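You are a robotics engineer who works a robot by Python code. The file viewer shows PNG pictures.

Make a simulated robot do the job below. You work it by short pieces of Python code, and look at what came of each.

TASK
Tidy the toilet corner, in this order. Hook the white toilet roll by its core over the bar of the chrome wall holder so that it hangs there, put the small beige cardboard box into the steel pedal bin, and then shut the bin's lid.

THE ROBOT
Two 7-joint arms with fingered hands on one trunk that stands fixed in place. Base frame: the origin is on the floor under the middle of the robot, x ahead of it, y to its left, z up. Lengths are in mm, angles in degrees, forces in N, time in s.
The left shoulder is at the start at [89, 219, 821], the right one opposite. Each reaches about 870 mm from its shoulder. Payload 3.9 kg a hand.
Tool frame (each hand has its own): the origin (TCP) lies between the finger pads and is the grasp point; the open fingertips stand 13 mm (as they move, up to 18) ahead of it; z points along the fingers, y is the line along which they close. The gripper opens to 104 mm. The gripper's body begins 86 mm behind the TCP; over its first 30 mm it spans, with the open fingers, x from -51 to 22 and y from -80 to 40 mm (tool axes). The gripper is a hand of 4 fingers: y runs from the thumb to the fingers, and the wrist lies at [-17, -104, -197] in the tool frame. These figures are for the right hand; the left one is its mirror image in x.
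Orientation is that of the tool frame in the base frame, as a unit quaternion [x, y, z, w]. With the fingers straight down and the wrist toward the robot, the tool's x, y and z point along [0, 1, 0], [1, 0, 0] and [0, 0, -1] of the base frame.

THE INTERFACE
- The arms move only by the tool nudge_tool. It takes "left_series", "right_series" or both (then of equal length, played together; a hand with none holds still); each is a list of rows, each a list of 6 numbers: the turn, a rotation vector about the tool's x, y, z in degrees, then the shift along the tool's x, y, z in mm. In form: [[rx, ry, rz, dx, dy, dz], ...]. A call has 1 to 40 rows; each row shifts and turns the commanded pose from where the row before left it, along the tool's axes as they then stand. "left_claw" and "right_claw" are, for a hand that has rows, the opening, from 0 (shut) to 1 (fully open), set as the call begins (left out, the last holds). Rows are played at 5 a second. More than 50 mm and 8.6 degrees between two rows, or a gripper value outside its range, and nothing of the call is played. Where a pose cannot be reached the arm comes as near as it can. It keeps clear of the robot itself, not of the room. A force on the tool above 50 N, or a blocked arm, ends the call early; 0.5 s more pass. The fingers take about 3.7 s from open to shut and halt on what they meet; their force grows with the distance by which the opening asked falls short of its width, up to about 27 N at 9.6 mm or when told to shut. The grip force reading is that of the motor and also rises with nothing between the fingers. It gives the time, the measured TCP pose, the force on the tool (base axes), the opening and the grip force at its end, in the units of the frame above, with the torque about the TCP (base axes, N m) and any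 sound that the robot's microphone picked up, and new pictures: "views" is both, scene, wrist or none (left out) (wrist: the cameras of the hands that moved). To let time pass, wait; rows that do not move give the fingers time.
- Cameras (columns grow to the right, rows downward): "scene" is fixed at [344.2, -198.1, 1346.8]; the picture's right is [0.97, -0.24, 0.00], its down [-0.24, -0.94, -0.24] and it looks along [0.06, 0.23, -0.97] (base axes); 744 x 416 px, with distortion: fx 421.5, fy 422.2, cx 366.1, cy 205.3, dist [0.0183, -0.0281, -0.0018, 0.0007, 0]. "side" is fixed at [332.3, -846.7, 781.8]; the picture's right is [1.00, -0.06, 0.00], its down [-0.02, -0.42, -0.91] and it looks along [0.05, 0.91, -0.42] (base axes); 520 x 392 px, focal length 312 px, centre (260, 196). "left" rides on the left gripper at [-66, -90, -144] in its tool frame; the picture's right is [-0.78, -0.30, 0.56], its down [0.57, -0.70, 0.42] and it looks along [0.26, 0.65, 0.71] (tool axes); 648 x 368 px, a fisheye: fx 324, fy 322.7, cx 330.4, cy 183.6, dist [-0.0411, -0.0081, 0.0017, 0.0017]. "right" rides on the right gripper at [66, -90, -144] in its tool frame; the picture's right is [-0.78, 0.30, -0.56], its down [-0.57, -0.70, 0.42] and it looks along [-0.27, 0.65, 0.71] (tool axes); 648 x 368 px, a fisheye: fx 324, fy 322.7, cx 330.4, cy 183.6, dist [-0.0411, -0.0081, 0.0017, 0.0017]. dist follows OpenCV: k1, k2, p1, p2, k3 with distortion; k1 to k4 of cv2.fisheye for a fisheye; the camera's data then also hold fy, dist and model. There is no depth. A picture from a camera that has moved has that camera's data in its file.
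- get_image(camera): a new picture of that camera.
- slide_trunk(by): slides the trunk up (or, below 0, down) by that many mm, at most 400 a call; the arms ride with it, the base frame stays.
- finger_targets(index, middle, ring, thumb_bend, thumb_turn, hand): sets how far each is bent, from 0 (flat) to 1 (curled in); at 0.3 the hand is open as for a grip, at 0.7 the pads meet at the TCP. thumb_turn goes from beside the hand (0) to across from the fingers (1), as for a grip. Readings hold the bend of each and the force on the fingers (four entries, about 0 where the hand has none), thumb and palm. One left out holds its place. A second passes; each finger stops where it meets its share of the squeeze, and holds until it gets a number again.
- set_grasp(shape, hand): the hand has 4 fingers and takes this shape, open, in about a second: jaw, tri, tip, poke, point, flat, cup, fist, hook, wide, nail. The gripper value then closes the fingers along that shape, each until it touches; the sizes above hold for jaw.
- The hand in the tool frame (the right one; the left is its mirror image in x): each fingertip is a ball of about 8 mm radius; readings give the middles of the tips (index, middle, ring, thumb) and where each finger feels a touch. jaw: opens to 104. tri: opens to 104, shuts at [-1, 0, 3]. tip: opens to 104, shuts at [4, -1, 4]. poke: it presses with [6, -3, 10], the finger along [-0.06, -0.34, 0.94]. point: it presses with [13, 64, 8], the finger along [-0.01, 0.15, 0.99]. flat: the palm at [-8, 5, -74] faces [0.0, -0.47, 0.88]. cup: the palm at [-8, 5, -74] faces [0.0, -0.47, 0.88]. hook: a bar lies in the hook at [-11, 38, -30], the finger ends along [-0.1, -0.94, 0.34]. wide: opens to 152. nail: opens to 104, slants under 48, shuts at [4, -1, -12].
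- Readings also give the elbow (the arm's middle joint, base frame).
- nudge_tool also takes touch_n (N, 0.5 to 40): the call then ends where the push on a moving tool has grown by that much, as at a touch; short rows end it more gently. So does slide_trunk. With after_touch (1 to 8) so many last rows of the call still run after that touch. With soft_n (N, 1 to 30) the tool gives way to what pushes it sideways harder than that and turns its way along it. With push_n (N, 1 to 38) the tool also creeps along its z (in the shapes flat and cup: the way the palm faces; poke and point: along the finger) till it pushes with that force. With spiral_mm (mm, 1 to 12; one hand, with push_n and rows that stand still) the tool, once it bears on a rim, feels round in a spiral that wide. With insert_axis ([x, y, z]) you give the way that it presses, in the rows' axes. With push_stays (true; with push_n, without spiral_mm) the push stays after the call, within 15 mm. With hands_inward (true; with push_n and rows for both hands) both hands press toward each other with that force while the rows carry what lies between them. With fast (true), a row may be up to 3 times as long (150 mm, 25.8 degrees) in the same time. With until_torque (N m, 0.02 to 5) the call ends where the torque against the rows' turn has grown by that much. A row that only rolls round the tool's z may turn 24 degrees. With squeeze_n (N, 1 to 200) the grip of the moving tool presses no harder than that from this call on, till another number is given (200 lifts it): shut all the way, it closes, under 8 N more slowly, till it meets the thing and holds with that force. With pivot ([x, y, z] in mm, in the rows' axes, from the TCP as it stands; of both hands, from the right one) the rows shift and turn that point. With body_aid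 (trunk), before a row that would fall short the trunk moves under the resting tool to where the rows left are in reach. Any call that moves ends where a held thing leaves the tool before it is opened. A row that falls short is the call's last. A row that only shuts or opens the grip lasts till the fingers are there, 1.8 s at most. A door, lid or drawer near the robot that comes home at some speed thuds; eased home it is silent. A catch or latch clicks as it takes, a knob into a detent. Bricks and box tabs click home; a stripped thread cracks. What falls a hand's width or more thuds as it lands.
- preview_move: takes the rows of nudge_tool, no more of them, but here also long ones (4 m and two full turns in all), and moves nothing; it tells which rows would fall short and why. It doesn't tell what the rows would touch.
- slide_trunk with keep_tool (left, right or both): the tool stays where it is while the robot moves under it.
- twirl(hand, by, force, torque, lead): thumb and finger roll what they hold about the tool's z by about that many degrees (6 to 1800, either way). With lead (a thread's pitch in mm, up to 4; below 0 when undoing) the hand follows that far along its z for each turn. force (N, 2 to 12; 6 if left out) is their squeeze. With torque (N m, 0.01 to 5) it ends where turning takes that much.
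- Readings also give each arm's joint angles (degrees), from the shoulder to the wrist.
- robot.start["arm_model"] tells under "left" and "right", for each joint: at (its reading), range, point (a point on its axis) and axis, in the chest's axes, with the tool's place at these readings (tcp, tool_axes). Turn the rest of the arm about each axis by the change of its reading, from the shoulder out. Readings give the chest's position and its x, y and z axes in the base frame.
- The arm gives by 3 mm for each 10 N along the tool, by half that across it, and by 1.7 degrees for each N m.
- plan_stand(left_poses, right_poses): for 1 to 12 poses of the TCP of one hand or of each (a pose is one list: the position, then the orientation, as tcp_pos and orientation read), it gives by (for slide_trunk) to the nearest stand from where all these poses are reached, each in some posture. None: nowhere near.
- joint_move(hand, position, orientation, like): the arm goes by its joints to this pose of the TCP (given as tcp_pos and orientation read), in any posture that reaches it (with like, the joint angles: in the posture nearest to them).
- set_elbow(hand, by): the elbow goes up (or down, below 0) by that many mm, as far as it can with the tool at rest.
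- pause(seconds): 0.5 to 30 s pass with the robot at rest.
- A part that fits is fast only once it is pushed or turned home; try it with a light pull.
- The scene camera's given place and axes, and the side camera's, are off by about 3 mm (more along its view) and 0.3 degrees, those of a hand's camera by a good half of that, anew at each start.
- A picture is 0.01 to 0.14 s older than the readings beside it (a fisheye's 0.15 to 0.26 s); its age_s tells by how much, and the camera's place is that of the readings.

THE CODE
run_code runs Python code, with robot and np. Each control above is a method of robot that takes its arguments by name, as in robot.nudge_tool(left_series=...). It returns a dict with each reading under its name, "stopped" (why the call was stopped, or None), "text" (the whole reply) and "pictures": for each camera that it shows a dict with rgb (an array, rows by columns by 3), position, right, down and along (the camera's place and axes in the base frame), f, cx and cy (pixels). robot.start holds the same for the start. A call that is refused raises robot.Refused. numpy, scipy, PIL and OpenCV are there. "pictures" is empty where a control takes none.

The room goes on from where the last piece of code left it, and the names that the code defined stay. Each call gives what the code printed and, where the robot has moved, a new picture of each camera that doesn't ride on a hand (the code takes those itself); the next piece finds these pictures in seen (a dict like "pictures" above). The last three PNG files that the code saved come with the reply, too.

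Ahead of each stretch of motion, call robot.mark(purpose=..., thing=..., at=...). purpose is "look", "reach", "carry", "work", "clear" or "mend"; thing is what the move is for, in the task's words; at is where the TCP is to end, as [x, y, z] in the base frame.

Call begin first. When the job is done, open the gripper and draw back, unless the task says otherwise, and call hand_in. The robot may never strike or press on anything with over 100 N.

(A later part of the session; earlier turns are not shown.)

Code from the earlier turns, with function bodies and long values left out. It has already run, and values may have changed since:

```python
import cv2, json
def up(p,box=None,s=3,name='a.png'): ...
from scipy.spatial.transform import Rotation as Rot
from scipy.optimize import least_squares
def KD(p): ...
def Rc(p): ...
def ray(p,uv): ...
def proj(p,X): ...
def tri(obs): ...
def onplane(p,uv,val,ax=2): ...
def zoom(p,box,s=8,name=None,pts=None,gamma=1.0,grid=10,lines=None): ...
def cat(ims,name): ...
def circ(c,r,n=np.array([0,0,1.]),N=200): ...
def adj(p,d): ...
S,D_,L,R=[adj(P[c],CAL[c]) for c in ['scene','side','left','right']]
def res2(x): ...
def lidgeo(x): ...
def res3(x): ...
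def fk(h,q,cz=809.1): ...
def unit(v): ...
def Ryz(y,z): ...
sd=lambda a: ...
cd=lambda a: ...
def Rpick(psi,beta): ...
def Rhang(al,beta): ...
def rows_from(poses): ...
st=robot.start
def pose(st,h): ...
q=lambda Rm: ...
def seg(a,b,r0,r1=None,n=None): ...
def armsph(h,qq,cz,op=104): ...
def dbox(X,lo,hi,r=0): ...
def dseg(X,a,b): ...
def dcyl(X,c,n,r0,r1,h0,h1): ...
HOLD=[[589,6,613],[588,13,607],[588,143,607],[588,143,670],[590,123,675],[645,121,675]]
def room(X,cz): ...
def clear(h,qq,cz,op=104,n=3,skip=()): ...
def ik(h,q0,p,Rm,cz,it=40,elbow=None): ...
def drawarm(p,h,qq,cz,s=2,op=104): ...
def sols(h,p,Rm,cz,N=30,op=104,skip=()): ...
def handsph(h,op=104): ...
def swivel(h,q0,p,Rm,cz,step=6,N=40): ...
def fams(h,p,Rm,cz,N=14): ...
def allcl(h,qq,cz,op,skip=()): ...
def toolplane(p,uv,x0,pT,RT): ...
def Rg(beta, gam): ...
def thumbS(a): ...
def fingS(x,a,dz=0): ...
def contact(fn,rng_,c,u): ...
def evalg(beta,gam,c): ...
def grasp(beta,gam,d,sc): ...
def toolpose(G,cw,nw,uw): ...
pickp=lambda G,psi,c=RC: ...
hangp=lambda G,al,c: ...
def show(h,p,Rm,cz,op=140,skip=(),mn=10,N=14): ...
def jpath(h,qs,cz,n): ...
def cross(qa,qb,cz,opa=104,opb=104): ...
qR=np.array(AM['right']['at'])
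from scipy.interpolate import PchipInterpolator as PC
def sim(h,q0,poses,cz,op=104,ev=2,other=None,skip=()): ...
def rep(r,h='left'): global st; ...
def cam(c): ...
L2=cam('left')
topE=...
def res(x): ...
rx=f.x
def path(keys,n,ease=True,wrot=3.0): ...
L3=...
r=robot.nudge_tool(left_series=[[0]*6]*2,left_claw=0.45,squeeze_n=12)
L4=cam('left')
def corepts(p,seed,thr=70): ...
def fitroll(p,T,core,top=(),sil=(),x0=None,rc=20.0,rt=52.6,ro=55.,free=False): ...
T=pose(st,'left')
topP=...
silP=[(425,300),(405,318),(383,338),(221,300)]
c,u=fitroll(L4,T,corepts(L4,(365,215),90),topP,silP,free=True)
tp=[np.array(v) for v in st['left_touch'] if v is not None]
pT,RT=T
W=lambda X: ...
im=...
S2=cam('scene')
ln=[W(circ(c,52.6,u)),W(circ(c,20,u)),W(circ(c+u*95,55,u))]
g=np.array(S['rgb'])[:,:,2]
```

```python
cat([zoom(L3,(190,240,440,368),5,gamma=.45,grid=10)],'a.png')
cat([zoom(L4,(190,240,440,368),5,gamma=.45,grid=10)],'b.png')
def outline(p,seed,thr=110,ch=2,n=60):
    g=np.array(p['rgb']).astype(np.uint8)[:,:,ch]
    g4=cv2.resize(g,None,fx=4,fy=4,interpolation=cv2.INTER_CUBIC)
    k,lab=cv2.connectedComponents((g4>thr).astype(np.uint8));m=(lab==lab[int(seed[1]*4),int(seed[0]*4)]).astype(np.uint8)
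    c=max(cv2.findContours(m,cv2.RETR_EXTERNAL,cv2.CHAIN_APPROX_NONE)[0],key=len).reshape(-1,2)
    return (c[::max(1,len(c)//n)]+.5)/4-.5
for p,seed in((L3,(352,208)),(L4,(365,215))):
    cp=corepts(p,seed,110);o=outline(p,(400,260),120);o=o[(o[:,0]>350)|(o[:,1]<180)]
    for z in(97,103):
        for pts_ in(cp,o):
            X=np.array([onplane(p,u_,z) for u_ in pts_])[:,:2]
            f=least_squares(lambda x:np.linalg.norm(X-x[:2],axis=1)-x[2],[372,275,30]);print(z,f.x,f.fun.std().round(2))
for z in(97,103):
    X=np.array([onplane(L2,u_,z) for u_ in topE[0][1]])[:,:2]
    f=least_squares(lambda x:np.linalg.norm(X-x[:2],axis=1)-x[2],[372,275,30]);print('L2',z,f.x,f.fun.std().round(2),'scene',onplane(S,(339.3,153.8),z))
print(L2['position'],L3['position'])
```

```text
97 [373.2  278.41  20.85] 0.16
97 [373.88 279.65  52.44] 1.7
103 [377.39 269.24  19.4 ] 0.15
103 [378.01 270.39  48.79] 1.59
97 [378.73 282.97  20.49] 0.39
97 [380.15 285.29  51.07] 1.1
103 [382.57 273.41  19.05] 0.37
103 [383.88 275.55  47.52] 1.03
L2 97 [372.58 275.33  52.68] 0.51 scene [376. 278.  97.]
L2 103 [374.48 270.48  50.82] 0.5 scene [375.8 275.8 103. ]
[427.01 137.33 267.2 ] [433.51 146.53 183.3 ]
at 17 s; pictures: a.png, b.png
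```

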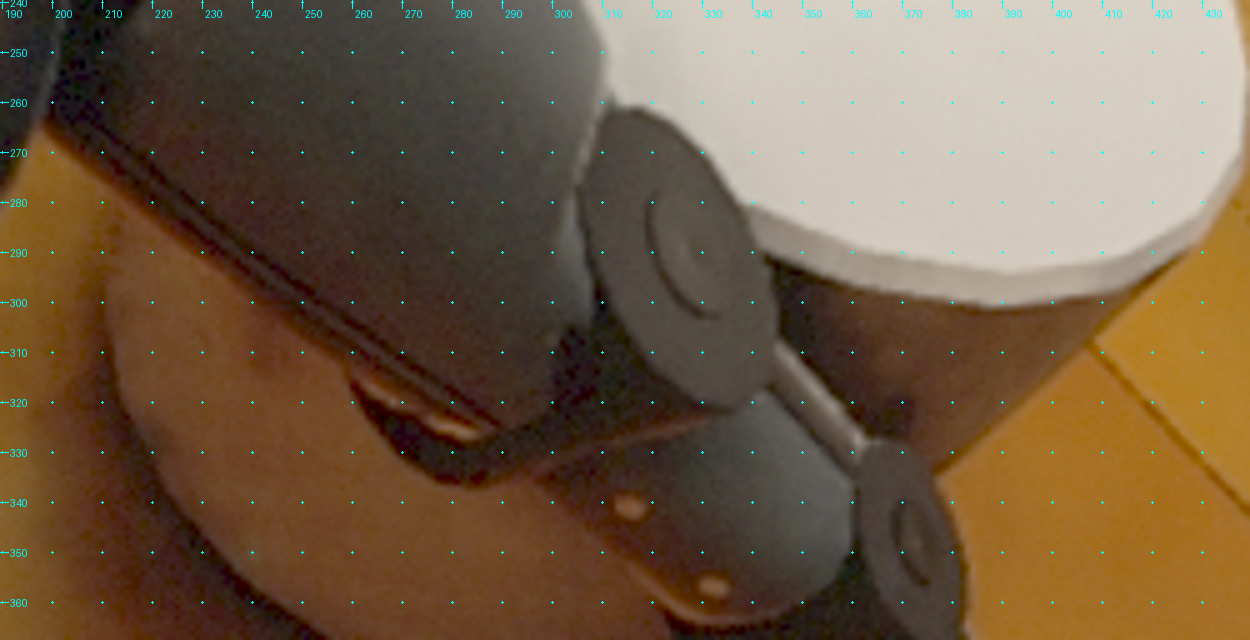

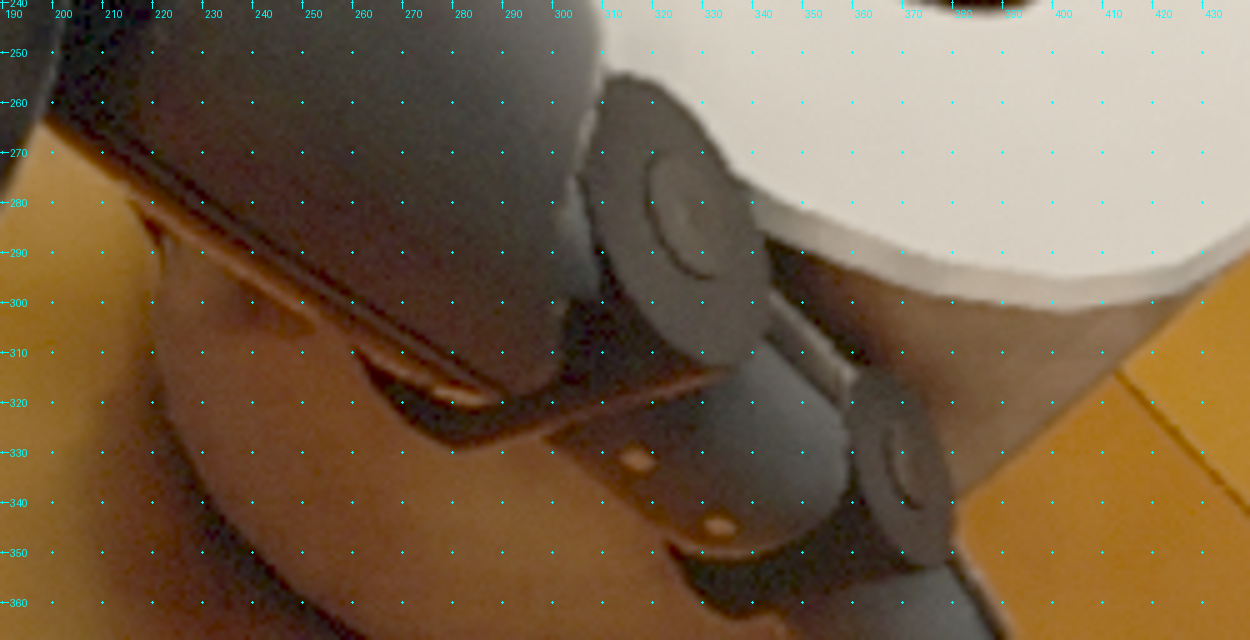

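```python
b3=[(211.5,300),(214,320),(222,340),(240,358),(255,367)];b4=[(220.5,302),(222.5,320),(232,340),(250,358),(264,367)]
t3=[(256,180),(263,160),(300,147),(340,152.5),(380,171),(410,196),(430,224),(438,255),(428,281),(410,291.5),(390,294),(360,289),(340,280.5)]
s3=[(420,296),(400,314),(380,332),(213,285)]
def fit2(p,T,core,top,bot,sil,x0,fix):
    pT,RT=T
    def tr(uv):o,d=ray(p,uv);return RT.T@(o-pT),RT.T@d
    A=[[tr(u) for u in k] for k in(core,top,bot,sil)]
    def res(x):
        u=unit([1,x[3],x[4]]);c=x[:3];rc,rt,ro,Ln=x[5:9];r=[]
        for rr,rad,cc,w in((A[0],rc,c,.6),(A[1],rt,c,1),(A[2],ro,c+u*(Ln-2),.7)):
            for o,d in rr:X=o+d*((cc-o)@u)/(d@u);r.append(w*(np.linalg.norm(X-cc)-rad))
        for o,d in A[3]:r.append(1.5*(abs((c-o)@unit(np.cross(d,u)))-ro))
        return r+list(fix(x,c,u))
    f=least_squares(res,x0);u=unit([1,f.x[3],f.x[4]])
    print('top',f.x[:3],'u',u,'rms',np.sqrt(np.mean(f.fun**2)).round(2),f.x[5:],'world top',RT@f.x[:3]+pT,'world u',RT@u)
    return f.x,f.x[:3],u
T3=(np.array([375.8,275.4,70.4]),Rot.from_quat([-0.457,0.711,0.333,0.418]).as_matrix())
x3,c3,u3=fit2(L3,T3,corepts(L3,(352,208),120),t3,b3,s3,[-25,3,-8,-.1,.5,20,51,53,100],lambda x,c,u:[5*(T3[1]@(c+u*x[8])+T3[0])[2],x[7]-x[6]-2])
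x4,c,u=fit2(L4,T,corepts(L4,(365,215),120),topP,b4,silP,x3,lambda x,c,u:5*(x[5:]-x3[5:]))
def chk(c,u,ro):
    for X in [np.array(v) for v in st.get('left_touch',[]) if v is not None]:
        v=X-c;print('depth',(v@u).round(1),'rad',np.linalg.norm(v-u*(v@u)).round(1),'normal',-unit(v-u*(v@u)))
    for X in st['left_fingertips']:
        v=X-c;print('tip depth',(v@u).round(1),'gap',(np.linalg.norm(v-u*(v@u))-8-ro).round(1),-unit(v-u*(v@u)))
chk(c,u,x3[7])
```

```text
top [-27.56  -0.64 -19.3 ] u [ 0.89 -0.06  0.45] rms 0.44 [ 18.87  49.61  52.33 103.45] world top [377.21 268.89 103.39] world u [-0.02  0.03 -1.  ]
top [-28.97  -1.75 -11.39] u [ 0.89 -0.08  0.45] rms 0.65 [ 18.95  49.65  52.25 103.45] world top [380.56 275.84 101.45] world u [-0.    0.03 -1.  ]
depth 2.0 rad 48.9 normal [-0.28 -0.87  0.4 ]
depth 38.6 rad 46.9 normal [-0.1  -0.99  0.02]
depth 13.8 rad 50.5 normal [-0.22  0.79  0.57]
tip depth 17.4 gap -1.1 [-0.03 -0.99 -0.12]
tip depth 38.3 gap -7.2 [-0.11 -0.99  0.04]
tip depth 56.4 gap -1.0 [-0.21 -0.95  0.25]
tip depth 33.8 gap 10.0 [0.01 0.99 0.15]
at 17 s; pictures: none, as the robot has not moved
```

```python
def go(keys,n,h='left',ease=True,check=True,**kw):
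    poses=path([pose(st,h)]+keys,n,ease);rows=rows_from(poses)
    if check:
        pv=robot.preview_move(**{h+'_series':rows})['text']
        if 'every row is in reach' not in pv: print('NOT MOVED',pv);return None
    r=robot.nudge_tool(**{h+'_series':rows},**kw);rep(r,h);return r
robot.mark(purpose='carry',thing='white toilet roll',at=[588.,95.,595.])
p,Rm=pose(st,'left')
go([(p+[0,0,35],Rm)],5)
L5=cam('left');pT,RT=T=pose(st,'left')
def rolllines(c,u): return [W(circ(c,49.6,u)),W(circ(c,19,u)),W(circ(c+u*101,52.3,u))]
zoom(L5,(180,100,470,368),4,'a.png',gamma=.6,grid=20,lines=rolllines(c,u))
print(corepts(L4,(365,215),120).mean(0),corepts(L5,(365,215),120).mean(0))
```

```text
stopped: None t 18.8 chest [-0.1, -0.1, 579.3]
   left_tcp_pos [377.8, 274.5, 105.2]
   left_orientation [-0.457, 0.712, 0.331, 0.418]
   left_contact_force [-0.1, 0.1, -0.7]
   left_moment [0.01, 0.01, 0.0]
   left_opening 89.0
   left_gripper_force 11.9
   left_shape wide
   left_bend [0.42, 0.44, 0.46, 0.36, 0.97]
   left_finger forces [2.8, 6.9, 0.8, 0.0, 10.4, 0.0]
   left_fingertips [[-10.6, 42.7, 4.7], [10.6, 39.9, 4.9], [32.7, 39.8, 0.0], [1.0, -64.8, 0.6]]
   left_touch [[-10.8, 36.7, 5.2], [11.5, 34.7, 5.0], [32.2, 32.3, 1.4], [-0.6, -57.5, -0.1]]
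   left_joint angles [68.8, 17.3, -127.8, 81.1, 94.2, -103.9, -94.6]
   left_elbow [348.7, 230.9, 468.7]
   left joints allow a turn about the tool's z of [50.0, -110.0]
   trunk travel left (down, up) [-32.0, 908.0]
[366.83 215.92] [379.12 234.12]
at 19 s; pictures: scene, side, a.png
```

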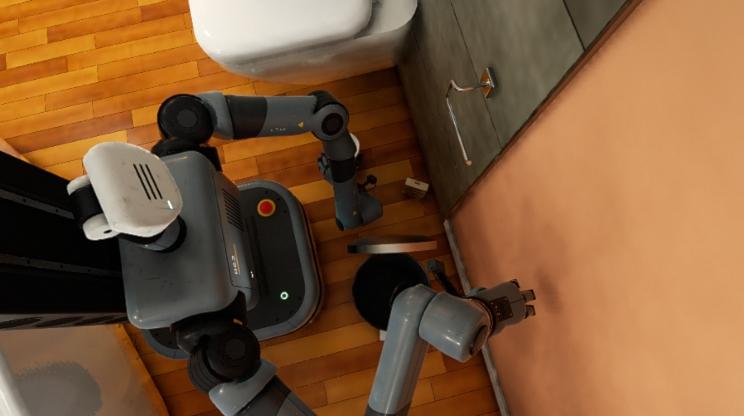

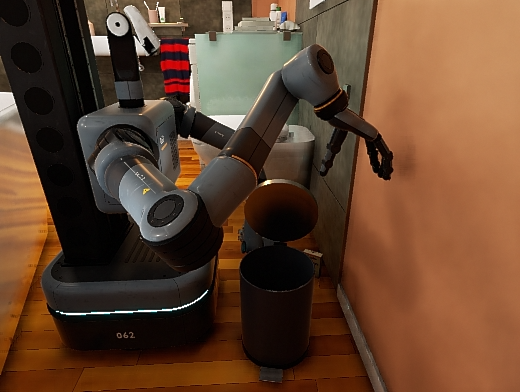

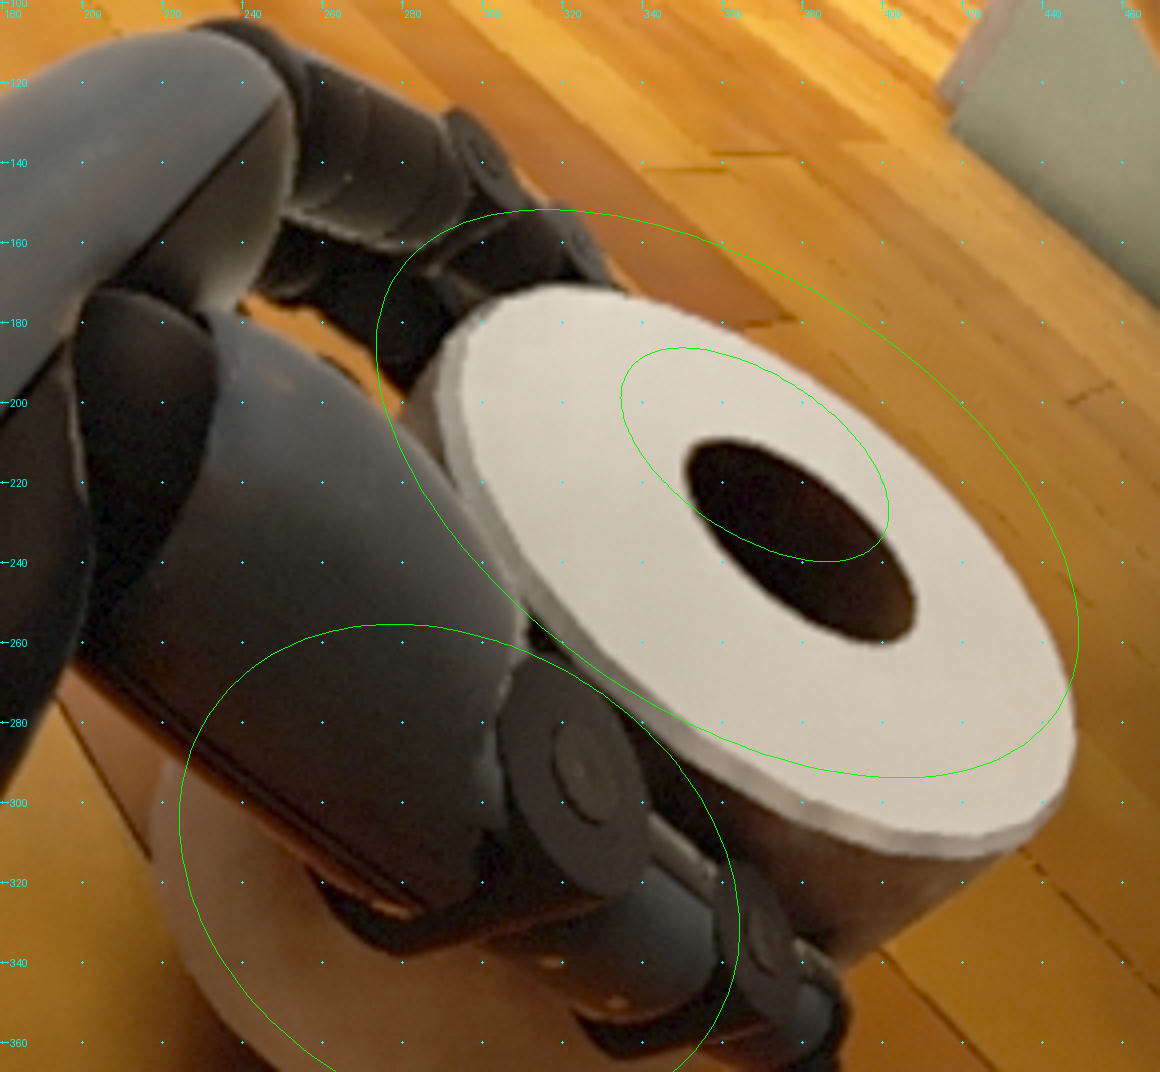

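```python
t5=[(294.5,196),(300,177),(320,170.5),(340,174),(370,187),(400,206),(425,231),(442,260),(448,284),(440,303),(420,308.5),(400,305),(380,298),(350,280),(320,251),(303,224)]
s5=[(430,313),(410,328),(392,340.5),(281,200),(221,291),(217.5,305)]
b5=[(217.5,318),(224,339),(237,356),(250,367)]
x5,c,u=fit2(L5,T,corepts(L5,(378,234),120),t5,b5,s5,x4,lambda x,c,u:5*(x[5:]-x3[5:]))
chk(c,u,x3[7])
L6=cam('left');print(corepts(L6,(378,234),120).mean(0),corepts(L5,(378,234),120).mean(0))
zoom(L6,(180,100,470,368),4,'a.png',gamma=.6,grid=20,lines=rolllines(c,u))
```

```text
top [-24.72  -5.93   3.16] u [ 0.94 -0.09  0.32] rms 1.06 [ 18.97  49.67  52.16 103.47] world top [389.98 284.28 125.5 ] world u [-0.04 -0.11 -0.99]
depth 10.0 rad 43.8 normal [-0.1  -0.99  0.03]
depth 31.1 rad 44.7 normal [-0.15 -0.97  0.18]
depth 49.7 rad 47.2 normal [-0.21 -0.9   0.37]
depth 26.4 rad 50.6 normal [0.02 0.97 0.23]
tip depth 9.4 gap -10.6 [-0.1  -0.99  0.03]
tip depth 29.8 gap -10.7 [-0.15 -0.98  0.16]
tip depth 49.1 gap -5.7 [-0.2  -0.92  0.34]
tip depth 28.8 gap -2.8 [0.02 0.98 0.2 ]
[379.1  234.07] [379.12 234.12]
at 19 s; pictures: a.png
```

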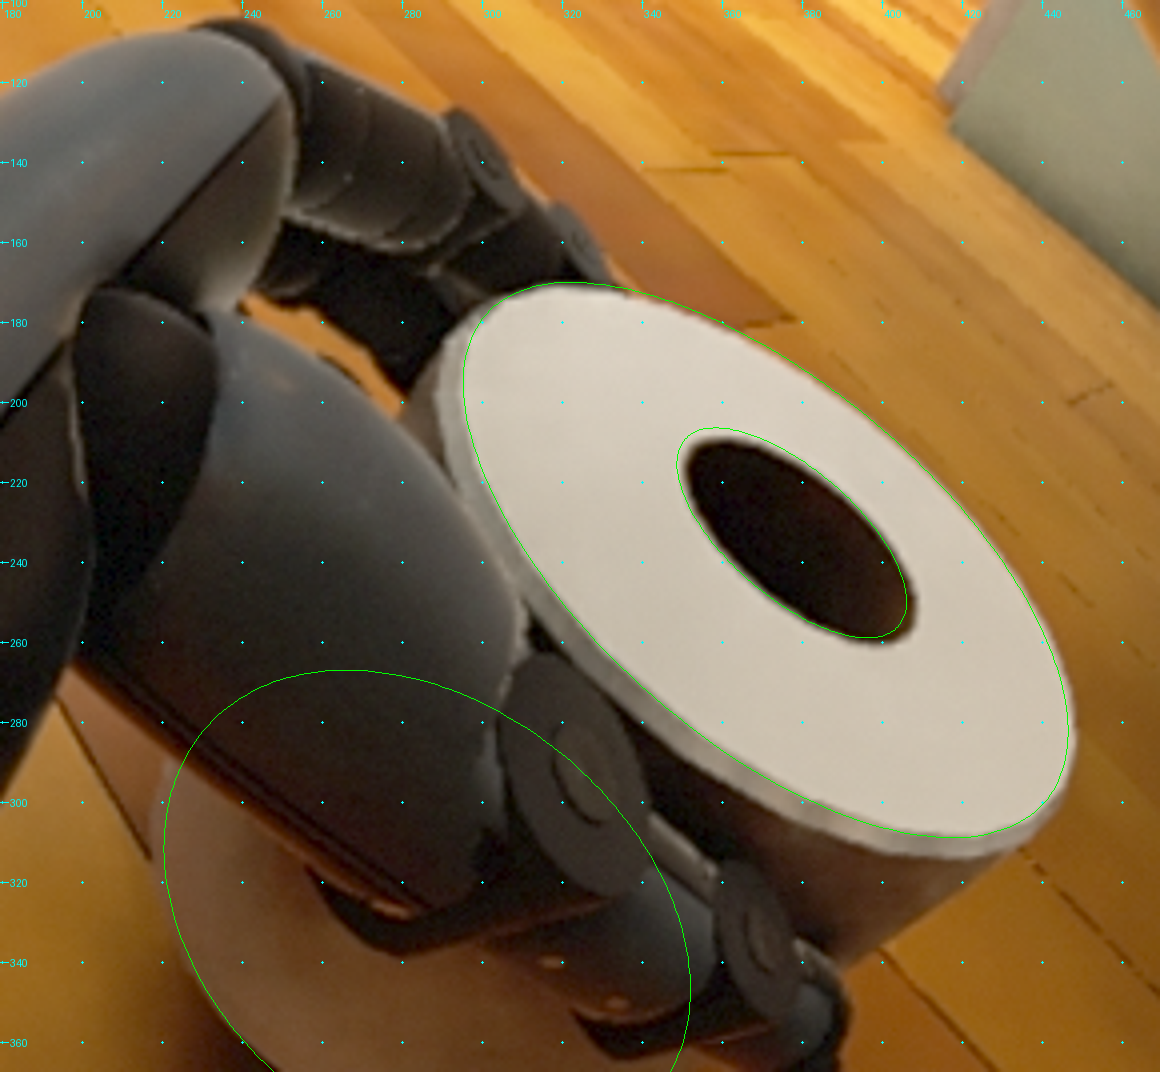

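```python
for cz in np.linspace(580,809,6):print(cz,clear('left',st['left_joint angles'],cz,100))
r=robot.slide_trunk(by=215);rep(r)
L7=cam('left');pT,RT=T=pose(st,'left');print(corepts(L7,(378,234),120).mean(0))
zoom(L7,(180,100,470,368),4,'a.png',gamma=.6,grid=20,lines=rolllines(c,u))
```

```text
580.0 [(68, 'wrist', 'base'), (70, 'fingers', 'floor'), (71, 'hand', 'base')]
625.8 [(70, 'wrist', 'base'), (71, 'hand', 'base'), (72, 'fingers', 'base')]
671.6 [(51, 'wrist', 'lid'), (55, 'fore', 'lid'), (71, 'hand', 'lid')]
717.4 [(44, 'wrist', 'lid'), (48, 'fore', 'lid'), (61, 'hand', 'lid')]
763.2 [(42, 'wrist', 'lid'), (46, 'fore', 'lid'), (63, 'hand', 'lid')]
809.0 [(48, 'wrist', 'lid'), (52, 'fore', 'lid'), (71, 'hand', 'lid')]
stopped: None t 21.8 chest [-0.7, -1.0, 794.0]
   left_tcp_pos [376.1, 274.1, 319.9]
   left_orientation [-0.458, 0.711, 0.332, 0.417]
   left_contact_force [-0.3, -0.6, -2.1]
   left_moment [0.0, -0.01, -0.02]
   left_opening 80.4
   left_gripper_force 11.9
   left_shape wide
   left_bend [0.42, 0.44, 0.45, 0.37, 0.98]
   left_finger forces [4.0, 7.8, 0.8, 0.1, 12.6, 0.0]
   left_fingertips [[-11.1, 44.1, 4.8], [10.6, 39.9, 4.9], [33.0, 39.7, 0.7], [-0.1, -59.8, 0.7]]
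   left_touch [[-11.0, 37.8, 4.9], [11.4, 35.6, 4.7], [32.0, 33.2, 1.3], [0.2, -54.2, -0.2]]
   left_joint angles [69.0, 17.2, -128.1, 81.2, 94.5, -103.8, -94.6]
   left_elbow [351.5, 230.5, 682.0]
   trunk travel left (down, up) [-247.0, 693.0]
[377.85 231.83]
at 22 s; pictures: scene, side, a.png
```

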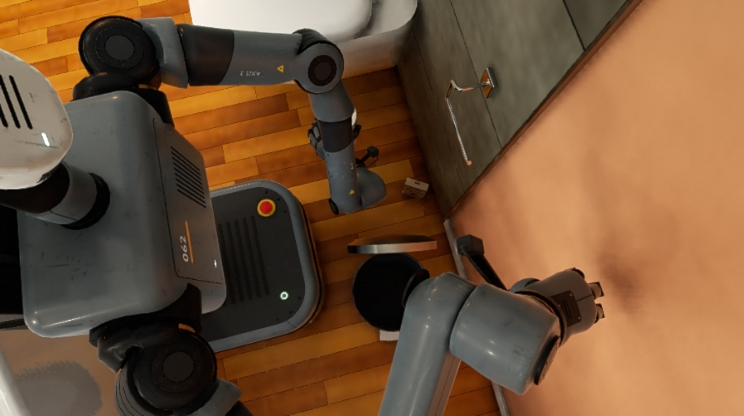

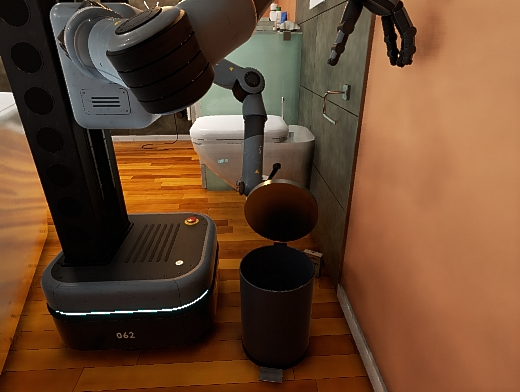

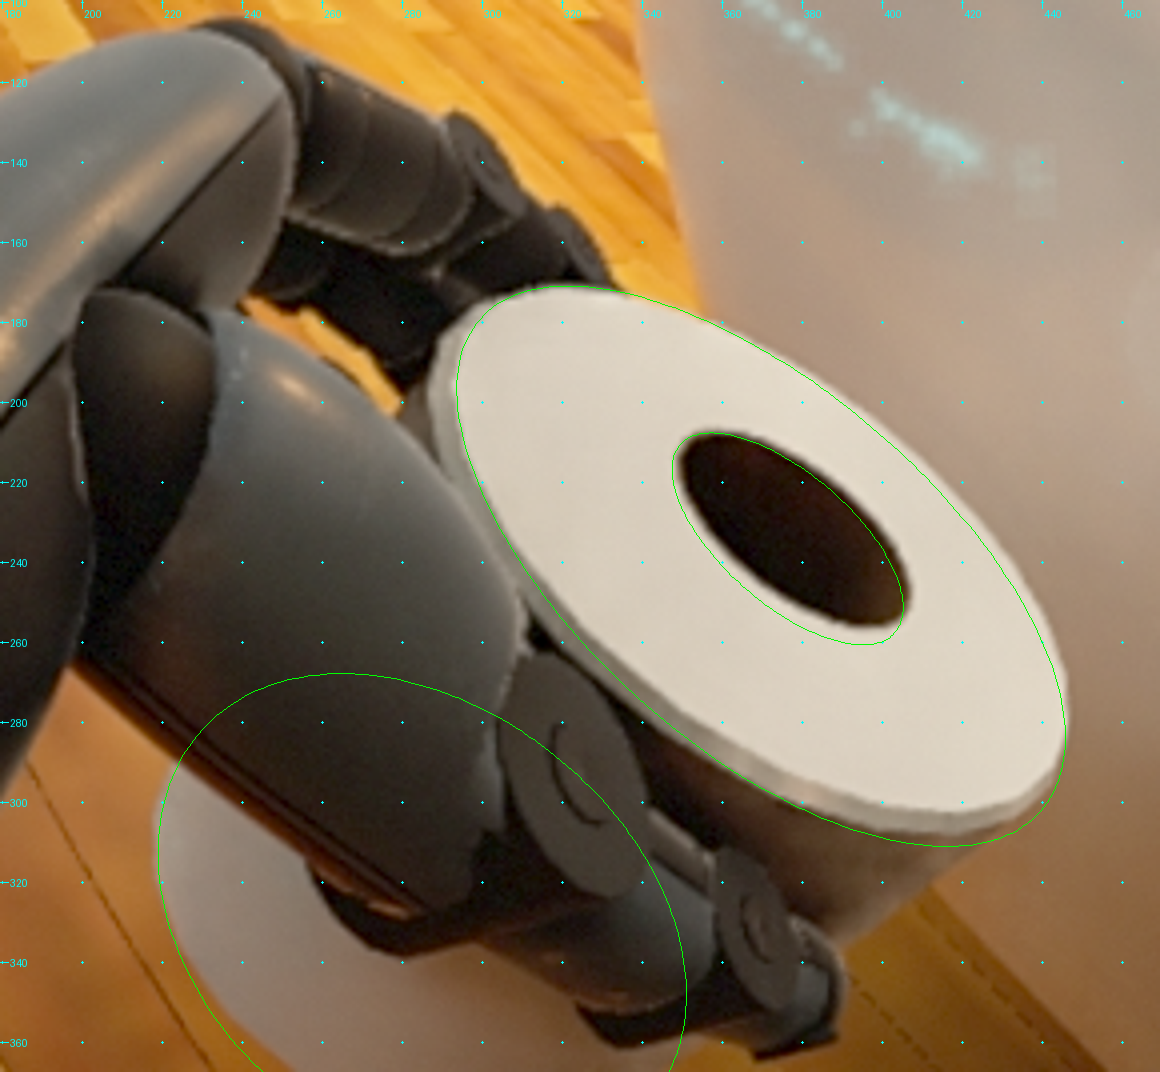

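```python
def planefit(p,T,pts_,c,u):
    pT,RT=T;n=unit(np.array([0,1,0])-u*u[1]);e=np.cross(u,n);X=[]
    for uv in pts_:
        o,d=ray(p,uv);o=RT.T@(o-pT);d=RT.T@d;v=o+d*((c-o)@u)/(d@u)-c;X.append([v@n,v@e])
    X=np.array(X,np.float32);el=cv2.fitEllipse(X);return np.round(np.r_[el[0],el[1],el[2]],1),X.min(0),X.max(0)
t7=[(292.5,196),(300,176.5),(320,171),(340,174.5),(370,187),(400,206),(425,230),(441,256),(446.5,280),(438,297),(420,302.5),(400,300),(380,293.5),(350,277),(320,250),(302,224)]
T4=(np.array([375.4,275.4,70.7]),Rot.from_quat([-0.458,0.711,0.334,0.416]).as_matrix());T5=(np.array([377.8,274.5,105.2]),Rot.from_quat([-0.457,0.712,0.331,0.418]).as_matrix())
uv_=T3[1].T@[0,0,-1];c3v=T3[1].T@(np.array([375.3,273.8,100])-T3[0])
for nm,p,T_,seed,tp_,cc,uu in(('3',L3,T3,(352,208),t3,c3v,uv_),('4',L4,T4,(365,215),topP,c3v,uv_),('5',L5,T5,(378,234),t5,c,u),('7',L7,T,(378,234),t7,c,u),('7v',L7,T,(378,234),t7,c3v+uv_*8,uv_)):
    print(nm,'core',planefit(p,T_,corepts(p,seed,120),cc,uu));print('   face',planefit(p,T_,tp_,cc,uu))
S7=cam('scene');D7=cam('side')
cat([zoom(S7,(295,95,390,180),7,gamma=.6,lines=rolllines(c,u)),zoom(D7,(220,145,300,205),9,gamma=.8,lines=rolllines(c,u))],'a.png')
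```

```text
3 core (array([ 0.1,  0. , 40.5, 40.6, 48.2]), array([-20.17, -20.39], dtype=float32), array([20.3 , 20.25], dtype=float32))
   face (array([  1.8,   1.2, 103.3, 109.8, 135.4]), array([-51.6 , -50.47], dtype=float32), array([54.01, 52.9 ], dtype=float32))
4 core (array([-4. ,  5.8, 38.7, 40.8,  8.5]), array([-23.43, -14.54], dtype=float32), array([15.45, 26.03], dtype=float32))
   face (array([ -2.9,   6.4,  99.6, 107. , 162.9]), array([-52.72, -44.58], dtype=float32), array([46.64, 58.1 ], dtype=float32))
5 core (array([-1.5,  0.9, 37.5, 39.5, 17.2]), array([-20.56, -18.74], dtype=float32), array([17.22, 20.54], dtype=float32))
   face (array([ -0.5,   0.5,  97.5, 101.9,  11.1]), array([-49.34, -49.53], dtype=float32), array([47.86, 51.02], dtype=float32))
7 core (array([ 1.9,  2.6, 36.2, 40.3,  5.3]), array([-16.22, -17.51], dtype=float32), array([20.15, 22.69], dtype=float32))
   face (array([  2.1,   2.4,  93.8, 104.3,   6.4]), array([-44.94, -48.75], dtype=float32), array([48.74, 53.97], dtype=float32))
7v core (array([-7.3, 15.3, 31.7, 37.6, 58.9]), array([-25.22,  -1.37], dtype=float32), array([10.66, 31.88], dtype=float32))
   face (array([-6.6, 12.6, 82. , 97.8, 58.7]), array([-53.43, -29.75], dtype=float32), array([39.68, 55.43], dtype=float32))
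at 22 s; pictures: a.png
```

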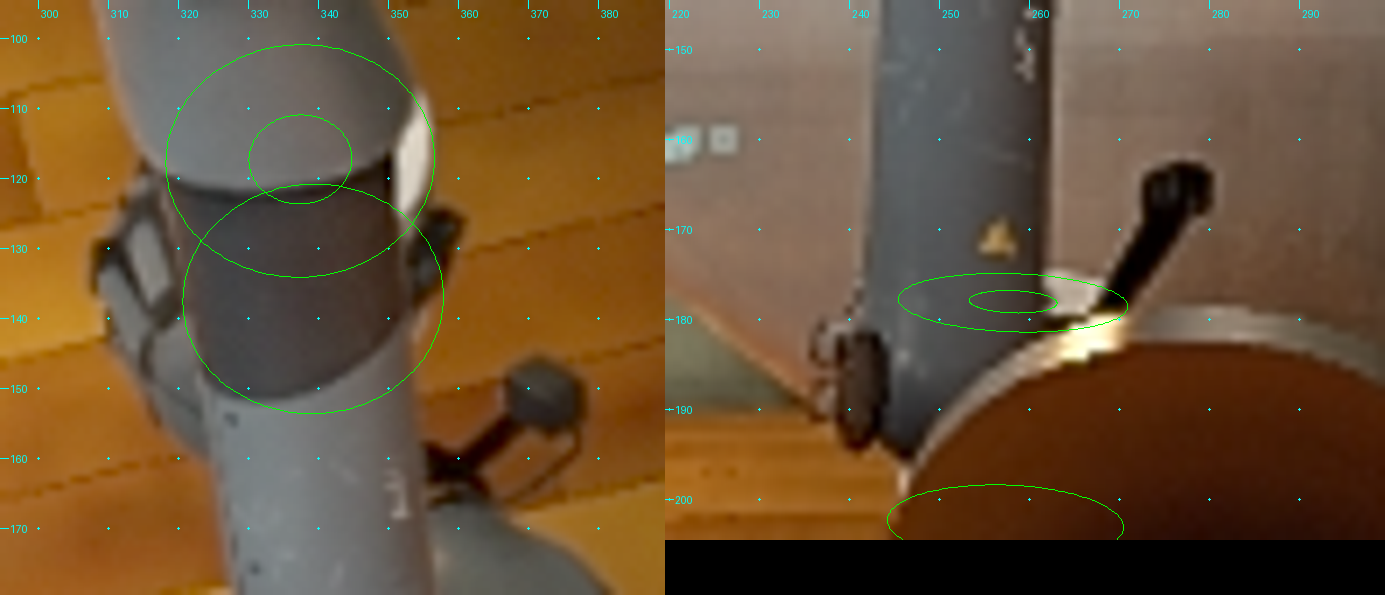

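```python
n_=unit(np.array([0,1,0])-u*u[1]);e_=np.cross(u,n_)
c7=c+n_*2+e_*2.5
def mkG(c,u):
    n_=unit(np.array([0,1,0])-u*u[1]);return np.c_[np.cross(u,n_),n_,u],c
G2=mkG(c7,u)   # reference point: centre of the leading face
cz=st['chest position'][2];qn=np.array(st['left_joint angles'])
def rollcl(p,Rm,skip=()):
    X=np.vstack([circ(c7+u*t,55,u,24) for t in(0,25,50,75,102)]+[circ(c7+u*t,30,u,12) for t in(0,102)])@Rm.T+p
    return sorted((int(d.min()),k) for k,d in room(X,cz).items() if k not in skip)[:2]
for al in(14,22,30):
    for y in(-20,122):
        p,Rm=hangp(G2,al,[588,y,605]);qq,e=ik('left',[80,50,-105,120,-10,-55,-80],p,Rm,cz)
        print(al,y,p.round(),qq.round(),round(e),fk('left',qq,cz)[2][3].round(),clear('left',qq,cz,130))
AL=20
pH,RH=hangp(G2,AL,[583,-22,608]);qH,e=ik('left',[82,45,-108,118,-5,-60,-78],pH,RH,cz)
Q=jpath('left',[qn,qH],cz,14)
for s in Q:
    p,Rm,pp,ax=fk('left',s,cz);print(s.round(),p.round(),pp[3].round(),clear('left',s,cz,100,2),rollcl(p,Rm),cross(s,qR,cz))
```

```text
14 -20 [576. -42. 596.] [  77.   41. -103.  117.   -1.  -75.  -76.] 0 [359. 322. 772.] [(52, 'fingers', 'wall'), (63, 'thumb', 'holder'), (70, 'fingers', 'holder')]
14 122 [576. 100. 596.] [  73.   69. -108.  128.  -15.  -60.  -74.] 0 [281. 437. 806.] [(33, 'thumb', 'holder'), (52, 'fingers', 'wall'), (68, 'fingers', 'holder')]
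22 -20 [578. -42. 594.] [  74.   38. -105.  113.  -12.  -77.  -75.] 0 [357. 318. 750.] [(41, 'fingers', 'wall'), (64, 'thumb', 'holder'), (71, 'fingers', 'holder')]
22 122 [578. 100. 594.] [  69.   66. -108.  123.  -26.  -63.  -70.] 0 [285. 433. 786.] [(41, 'fingers', 'wall'), (41, 'thumb', 'holder'), (68, 'fingers', 'holder')]
30 -20 [579. -42. 593.] [  71.   36. -106.  107.  -22.  -79.  -73.] 0 [354. 312. 731.] [(30, 'fingers', 'wall'), (65, 'thumb', 'holder'), (67, 'hand', 'lid')]
30 122 [579. 100. 593.] [  66.   62. -108.  118.  -36.  -67.  -66.] 0 [290. 426. 766.] [(30, 'fingers', 'wall'), (49, 'thumb', 'holder'), (68, 'fingers', 'holder')]
[  69.   17. -128.   81.   94. -104.  -95.] [376. 276. 321.] [352. 233. 684.] [(46, 'wrist', 'lid'), (50, 'fore', 'lid')] [(77, 'toilet'), (123, 'base')] 371
[  70.   19. -127.   84.   87. -102.  -93.] [401. 265. 319.] [355. 238. 690.] [(46, 'wrist', 'lid'), (50, 'fore', 'lid')] [(87, 'toilet'), (142, 'base')] 373
[  70.   20. -125.   86.   80. -100.  -91.] [427. 252. 320.] [357. 244. 696.] [(46, 'wrist', 'lid'), (50, 'fore', 'lid')] [(101, 'toilet'), (151, 'wall')] 375
[  71.   22. -124.   88.   73.  -98.  -90.] [452. 235. 324.] [358. 250. 701.] [(44, 'wrist', 'lid'), (51, 'fore', 'lid')] [(118, 'toilet'), (120, 'wall')] 377
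[  72.   23. -122.   91.   65.  -96.  -88.] [476. 215. 331.] [360. 256. 707.] [(40, 'wrist', 'lid'), (49, 'hand', 'lid')] [(92, 'wall'), (139, 'toilet')] 367
[  72.   25. -121.   93.   58.  -94.  -87.] [499. 193. 341.] [361. 262. 713.] [(35, 'wrist', 'lid'), (45, 'hand', 'lid')] [(66, 'wall'), (163, 'toilet')] 348
[  73.   26. -119.   96.   51.  -93.  -85.] [520. 168. 355.] [362. 267. 719.] [(31, 'wrist', 'lid'), (42, 'hand', 'lid')] [(42, 'wall'), (147, 'lid')] 330
[  74.   28. -118.   98.   43.  -91.  -84.] [539. 142. 373.] [363. 273. 725.] [(33, 'wrist', 'lid'), (44, 'hand', 'lid')] [(22, 'wall'), (125, 'lid')] 311
[  74.   29. -116.  101.   36.  -89.  -82.] [555. 115. 395.] [363. 279. 731.] [(39, 'wrist', 'lid'), (51, 'hand', 'lid')] [(5, 'wall'), (104, 'lid')] 294
[  75.   31. -115.  103.   29.  -87.  -80.] [569.  87. 421.] [364. 284. 738.] [(46, 'wrist', 'lid'), (56, 'hand', 'lid')] [(-6, 'wall'), (86, 'lid')] 278
[  75.   32. -113.  105.   22.  -85.  -79.] [578.  58. 451.] [364. 290. 744.] [(57, 'wrist', 'lid'), (58, 'thumb', 'wall')] [(-13, 'wall'), (74, 'lid')] 264
[  76.   34. -112.  108.   14.  -83.  -77.] [584.  31. 484.] [364. 296. 750.] [(56, 'fingers', 'wall'), (57, 'thumb', 'holder')] [(-15, 'wall'), (53, 'holder')] 252
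[  77.   35. -110.  110.    7.  -81.  -76.] [585.   4. 519.] [363. 302. 757.] [(29, 'thumb', 'holder'), (48, 'fingers', 'wall')] [(-10, 'wall'), (17, 'holder')] 243
[  77.   37. -109.  113.   -0.  -80.  -74.] [581. -21. 558.] [363. 307. 763.] [(30, 'thumb', 'holder'), (45, 'fingers', 'wall')] [(-1, 'wall'), (9, 'holder')] 233
[  78.   38. -107.  115.   -8.  -78.  -73.] [572. -44. 598.] [362. 313. 769.] [(47, 'fingers', 'wall'), (61, 'fingers', 'holder')] [(15, 'wall'), (30, 'holder')] 201
at 22 s; pictures: none, as the robot has not moved
```

```python
AL=18;N=28
pH,RH=hangp(G2,AL,[580,-22,608]);qH,e=ik('left',[82,45,-108,118,-5,-60,-78],pH,RH,cz)
def ease_(n):
    s=np.linspace(0,1,n+1);m=(s[1:]+s[:-1])/2;v=np.minimum(1,np.minimum(m,1-m)/.2+.2);s=np.r_[0,np.cumsum(v)];return s/s[-1]
tt=ease_(N);Q=qn+np.outer(tt,qH-qn)
cur=pose(st,'left');d0=cur[0]-fk('left',qn,cz)[0]
off=PC([0,.3,.6,.82,1],[d0,[-12,18,25],[-42,15,42],[-50,-6,32],[0,0,0]])(tt)
poses=[(fk('left',s,cz)[0]+o,Rot.from_matrix(fk('left',s,cz)[1]).as_matrix()) for s,o in zip(Q,off)];poses[0]=cur
o=sim('left',qn,poses,cz,100,ev=3,other=qR)
rc=[rollcl(*p)[0] for p in poses];print(rc)
mn=min(clear('left',s,cz,100,1)[0][0] for s in o)
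rows=rows_from(poses);a=np.array(rows);print(np.linalg.norm(a[:,:3],axis=1).max(),np.linalg.norm(a[:,3:],axis=1).max(),mn)
pv=robot.preview_move(left_series=rows)['text'];print(pv)
if 'every row is in reach' in pv and mn>30 and min(rc)[0]>=15:
    r=robot.nudge_tool(left_series=rows,squeeze_n=10);rep(r)
    L8=cam('left');S8=cam('scene');D8=cam('side');R8=cam('right');pT,RT=T=pose(st,'left');ln=rolllines(c7,u)+[np.array(HOLD,float)]
    zoom(L8,(180,100,560,368),3.5,'a.png',gamma=.7,grid=20,lines=ln)
    cat([zoom(S8,(420,140,520,250),7,gamma=.8,lines=ln),zoom(D8,(300,90,375,170),9,gamma=.8,lines=ln)],'b.png')
    zoom(R8,(0,70,220,270),5,'c.png',gamma=.8,lines=ln)
```

```text
0 [  69.   17. -128.   81.   95. -104.  -95.] 0 [376. 274. 320.] [352. 232. 684.] [(44, 'wrist', 'lid'), (48, 'fore', 'lid')] 371
3 [  72.   19. -129.   85.   91. -101.  -93.] 0 [395. 272. 324.] [358. 235. 699.] [(51, 'wrist', 'lid'), (55, 'fore', 'lid')] 365
6 [  77.   21. -130.   93.   82.  -95.  -88.] 0 [430. 259. 337.] [368. 242. 730.] [(61, 'wrist', 'lid'), (70, 'fore', 'lid')] 355
9 [  83.   24. -130.  101.   73.  -89.  -83.] 0 [464. 230. 357.] [375. 246. 761.] [(59, 'wrist', 'lid'), (69, 'hand', 'lid')] 346
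12 [  88.   26. -130.  109.   63.  -86.  -76.] 0 [490. 190. 387.] [379. 247. 792.] [(60, 'wrist', 'lid'), (73, 'hand', 'lid')] 324
15 [  93.   28. -130.  116.   52.  -84.  -69.] 0 [507. 143. 426.] [379. 249. 821.] [(73, 'wrist', 'lid'), (86, 'hand', 'lid')] 294
18 [  97.   29. -129.  120.   41.  -82.  -63.] 0 [522.  89. 470.] [378. 247. 844.] [(87, 'hand', 'lid'), (89, 'thumb', 'holder')] 270
21 [ 100.   28. -127.  122.   31.  -82.  -58.] 0 [530.  26. 518.] [377. 238. 860.] [(53, 'thumb', 'holder'), (70, 'hand', 'lid')] 249
24 [ 103.   30. -126.  122.   17.  -80.  -54.] 0 [544. -19. 567.] [374. 239. 875.] [(53, 'thumb', 'holder'), (62, 'fingers', 'lid')] 235
27 [ 104.   31. -127.  119.    7.  -75.  -50.] 0 [566. -41. 594.] [372. 245. 880.] [(56, 'fingers', 'wall'), (62, 'fingers', 'holder')] 205
28 [ 104.   31. -127.  118.    6.  -75.  -50.] 0 [569. -44. 598.] [372. 246. 880.] [(52, 'fingers', 'wall'), (61, 'fingers', 'holder')] 201
[(78, 'toilet'), (78, 'toilet'), (79, 'toilet'), (81, 'toilet'), (83, 'toilet'), (88, 'toilet'), (94, 'toilet'), (102, 'toilet'), (112, 'toilet'), (103, 'wall'), (91, 'wall'), (81, 'wall'), (73, 'wall'), (65, 'wall'), (60, 'wall'), (54, 'wall'), (49, 'wall'), (44, 'wall'), (41, 'wall'), (39, 'wall'), (38, 'wall'), (32, 'holder'), (17, 'holder'), (3, 'holder'), (1, 'holder'), (9, 'holder'), (17, 'holder'), (19, 'wall'), (18, 'wall')]
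4.975363643391147 26.891317633886185 44
every row is in reach
left fingertips at the last pose, as now bent (base frame): [[591.0, -30.0, 560.0], [584.0, -51.0, 559.0], [574.0, -71.0, 555.0], [552.0, -49.0, 656.0]]
at 22 s; pictures: scene, side
```

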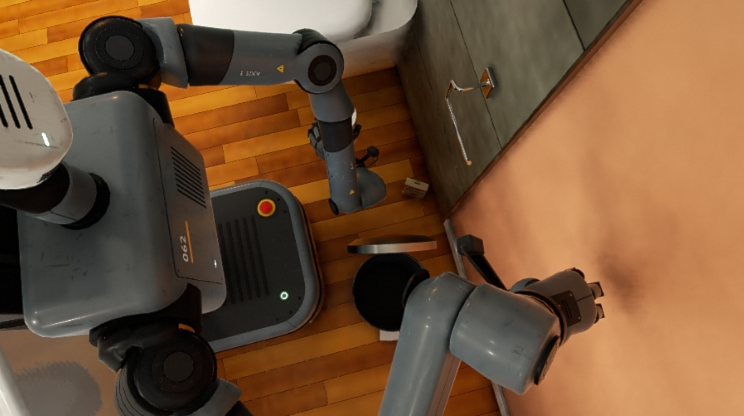

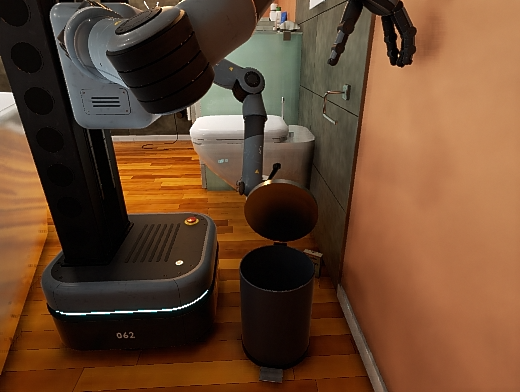

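```python
off=PC([0,.3,.6,.82,1],[d0,[-12,15,22],[-42,0,32],[-52,-32,18],[0,-3,0]])(tt)
poses=[(fk('left',s,cz)[0]+o,Rot.from_matrix(fk('left',s,cz)[1]).as_matrix()) for s,o in zip(Q,off)];poses[0]=cur
o=sim('left',qn,poses,cz,100,ev=3,other=qR)
rc=[rollcl(*p)[0] for p in poses];print(rc[16:])
mn=min(clear('left',s,cz,100,1)[0][0] for s in o)
rows=rows_from(poses);a=np.array(rows);print(np.linalg.norm(a[:,:3],axis=1).max(),np.linalg.norm(a[:,3:],axis=1).max(),mn)
pv=robot.preview_move(left_series=rows)['text'];print(pv)
if 'every row is in reach' in pv and mn>30 and min(rc)[0]>=17:
    r=robot.nudge_tool(left_series=rows,squeeze_n=10);rep(r)
    L8=cam('left');S8=cam('scene');D8=cam('side');R8=cam('right');pT,RT=T=pose(st,'left');ln=rolllines(c7,u)+[np.array(HOLD,float)]
    zoom(L8,(180,100,560,368),3.5,'a.png',gamma=.7,grid=20,lines=ln)
    cat([zoom(S8,(420,140,530,260),7,gamma=.8,lines=ln),zoom(D8,(300,90,375,170),9,gamma=.8,lines=ln)],'b.png')
    zoom(R8,(0,70,220,270),5,'c.png',gamma=.8,lines=ln)
```

```text
0 [  69.   17. -128.   81.   95. -104.  -95.] 0 [376. 274. 320.] [352. 232. 684.] [(44, 'wrist', 'lid'), (48, 'fore', 'lid')] 371
3 [  72.   18. -129.   85.   91. -101.  -93.] 0 [395. 272. 324.] [358. 235. 699.] [(51, 'wrist', 'lid'), (55, 'fore', 'lid')] 365
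6 [  77.   21. -130.   93.   82.  -95.  -89.] 0 [430. 257. 336.] [368. 241. 728.] [(59, 'wrist', 'lid'), (68, 'fore', 'lid')] 355
9 [  82.   23. -130.  100.   73.  -89.  -83.] 0 [464. 227. 354.] [375. 243. 758.] [(55, 'wrist', 'lid'), (65, 'hand', 'lid')] 344
12 [  87.   25. -130.  107.   63.  -86.  -76.] 0 [490. 184. 380.] [379. 242. 786.] [(52, 'wrist', 'lid'), (65, 'hand', 'lid')] 325
15 [  92.   26. -129.  113.   53.  -84.  -69.] 0 [507. 131. 417.] [380. 239. 811.] [(58, 'wrist', 'lid'), (71, 'hand', 'lid')] 292
18 [  96.   25. -127.  117.   43.  -83.  -63.] 0 [522.  70. 459.] [380. 230. 831.] [(65, 'hand', 'lid'), (74, 'wrist', 'lid')] 263
21 [  99.   23. -125.  118.   33.  -83.  -58.] 0 [528.   0. 504.] [380. 214. 844.] [(42, 'hand', 'lid'), (45, 'fingers', 'lid')] 240
24 [ 102.   25. -125.  119.   19.  -80.  -53.] 0 [543. -39. 557.] [377. 220. 865.] [(41, 'fingers', 'lid'), (42, 'hand', 'lid')] 226
27 [ 104.   30. -127.  118.    8.  -75.  -50.] 0 [566. -47. 593.] [373. 238. 880.] [(56, 'fingers', 'wall'), (65, 'thumb', 'holder')] 201
28 [ 104.   31. -128.  118.    6.  -75.  -49.] 0 [569. -47. 598.] [372. 242. 882.] [(52, 'fingers', 'wall'), (62, 'fingers', 'holder')] 198
[(49, 'wall'), (44, 'wall'), (41, 'wall'), (40, 'wall'), (31, 'lid'), (21, 'lid'), (23, 'lid'), (23, 'holder'), (19, 'holder'), (24, 'holder'), (23, 'wall'), (20, 'wall'), (18, 'wall')]
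4.975363643391147 28.341695754776712 36
every row is in reach
left fingertips at the last pose, as now bent (base frame): [[591.0, -33.0, 560.0], [584.0, -54.0, 559.0], [574.0, -74.0, 555.0], [553.0, -52.0, 656.0]]
stopped: None t 27.9 chest [0.6, 0.1, 795.8]
   left_tcp_pos [569.8, -45.9, 599.0]
   left_orientation [0.304, -0.526, 0.601, -0.52]
   left_contact_force [0.8, -0.2, -1.2]
   left_moment [0.01, 0.06, 0.03]
   left_opening 89.8
   left_gripper_force 10.4
   left_shape wide
   left_bend [0.42, 0.44, 0.46, 0.36, 0.98]
   left_finger forces [2.4, 7.5, 1.1, 0.0, 10.2, 0.1]
   left_fingertips [[-11.3, 42.8, 5.8], [10.6, 39.9, 4.9], [32.7, 39.6, 0.5], [0.6, -61.7, -0.4]]
   left_touch [[-10.8, 36.9, 4.9], [10.9, 35.4, 4.4], [32.5, 32.5, 0.5], [-0.3, -56.6, -0.2]]
   left_joint angles [104.0, 30.8, -127.3, 117.8, 6.3, -74.6, -49.9]
   left_elbow [371.0, 242.9, 881.5]
   left joints allow a turn about the tool's z of [80.0, -230.0]
   trunk travel left (down, up) [-247.0, 693.0]
at 28 s; pictures: scene, side, a.png, b.png, c.png
```

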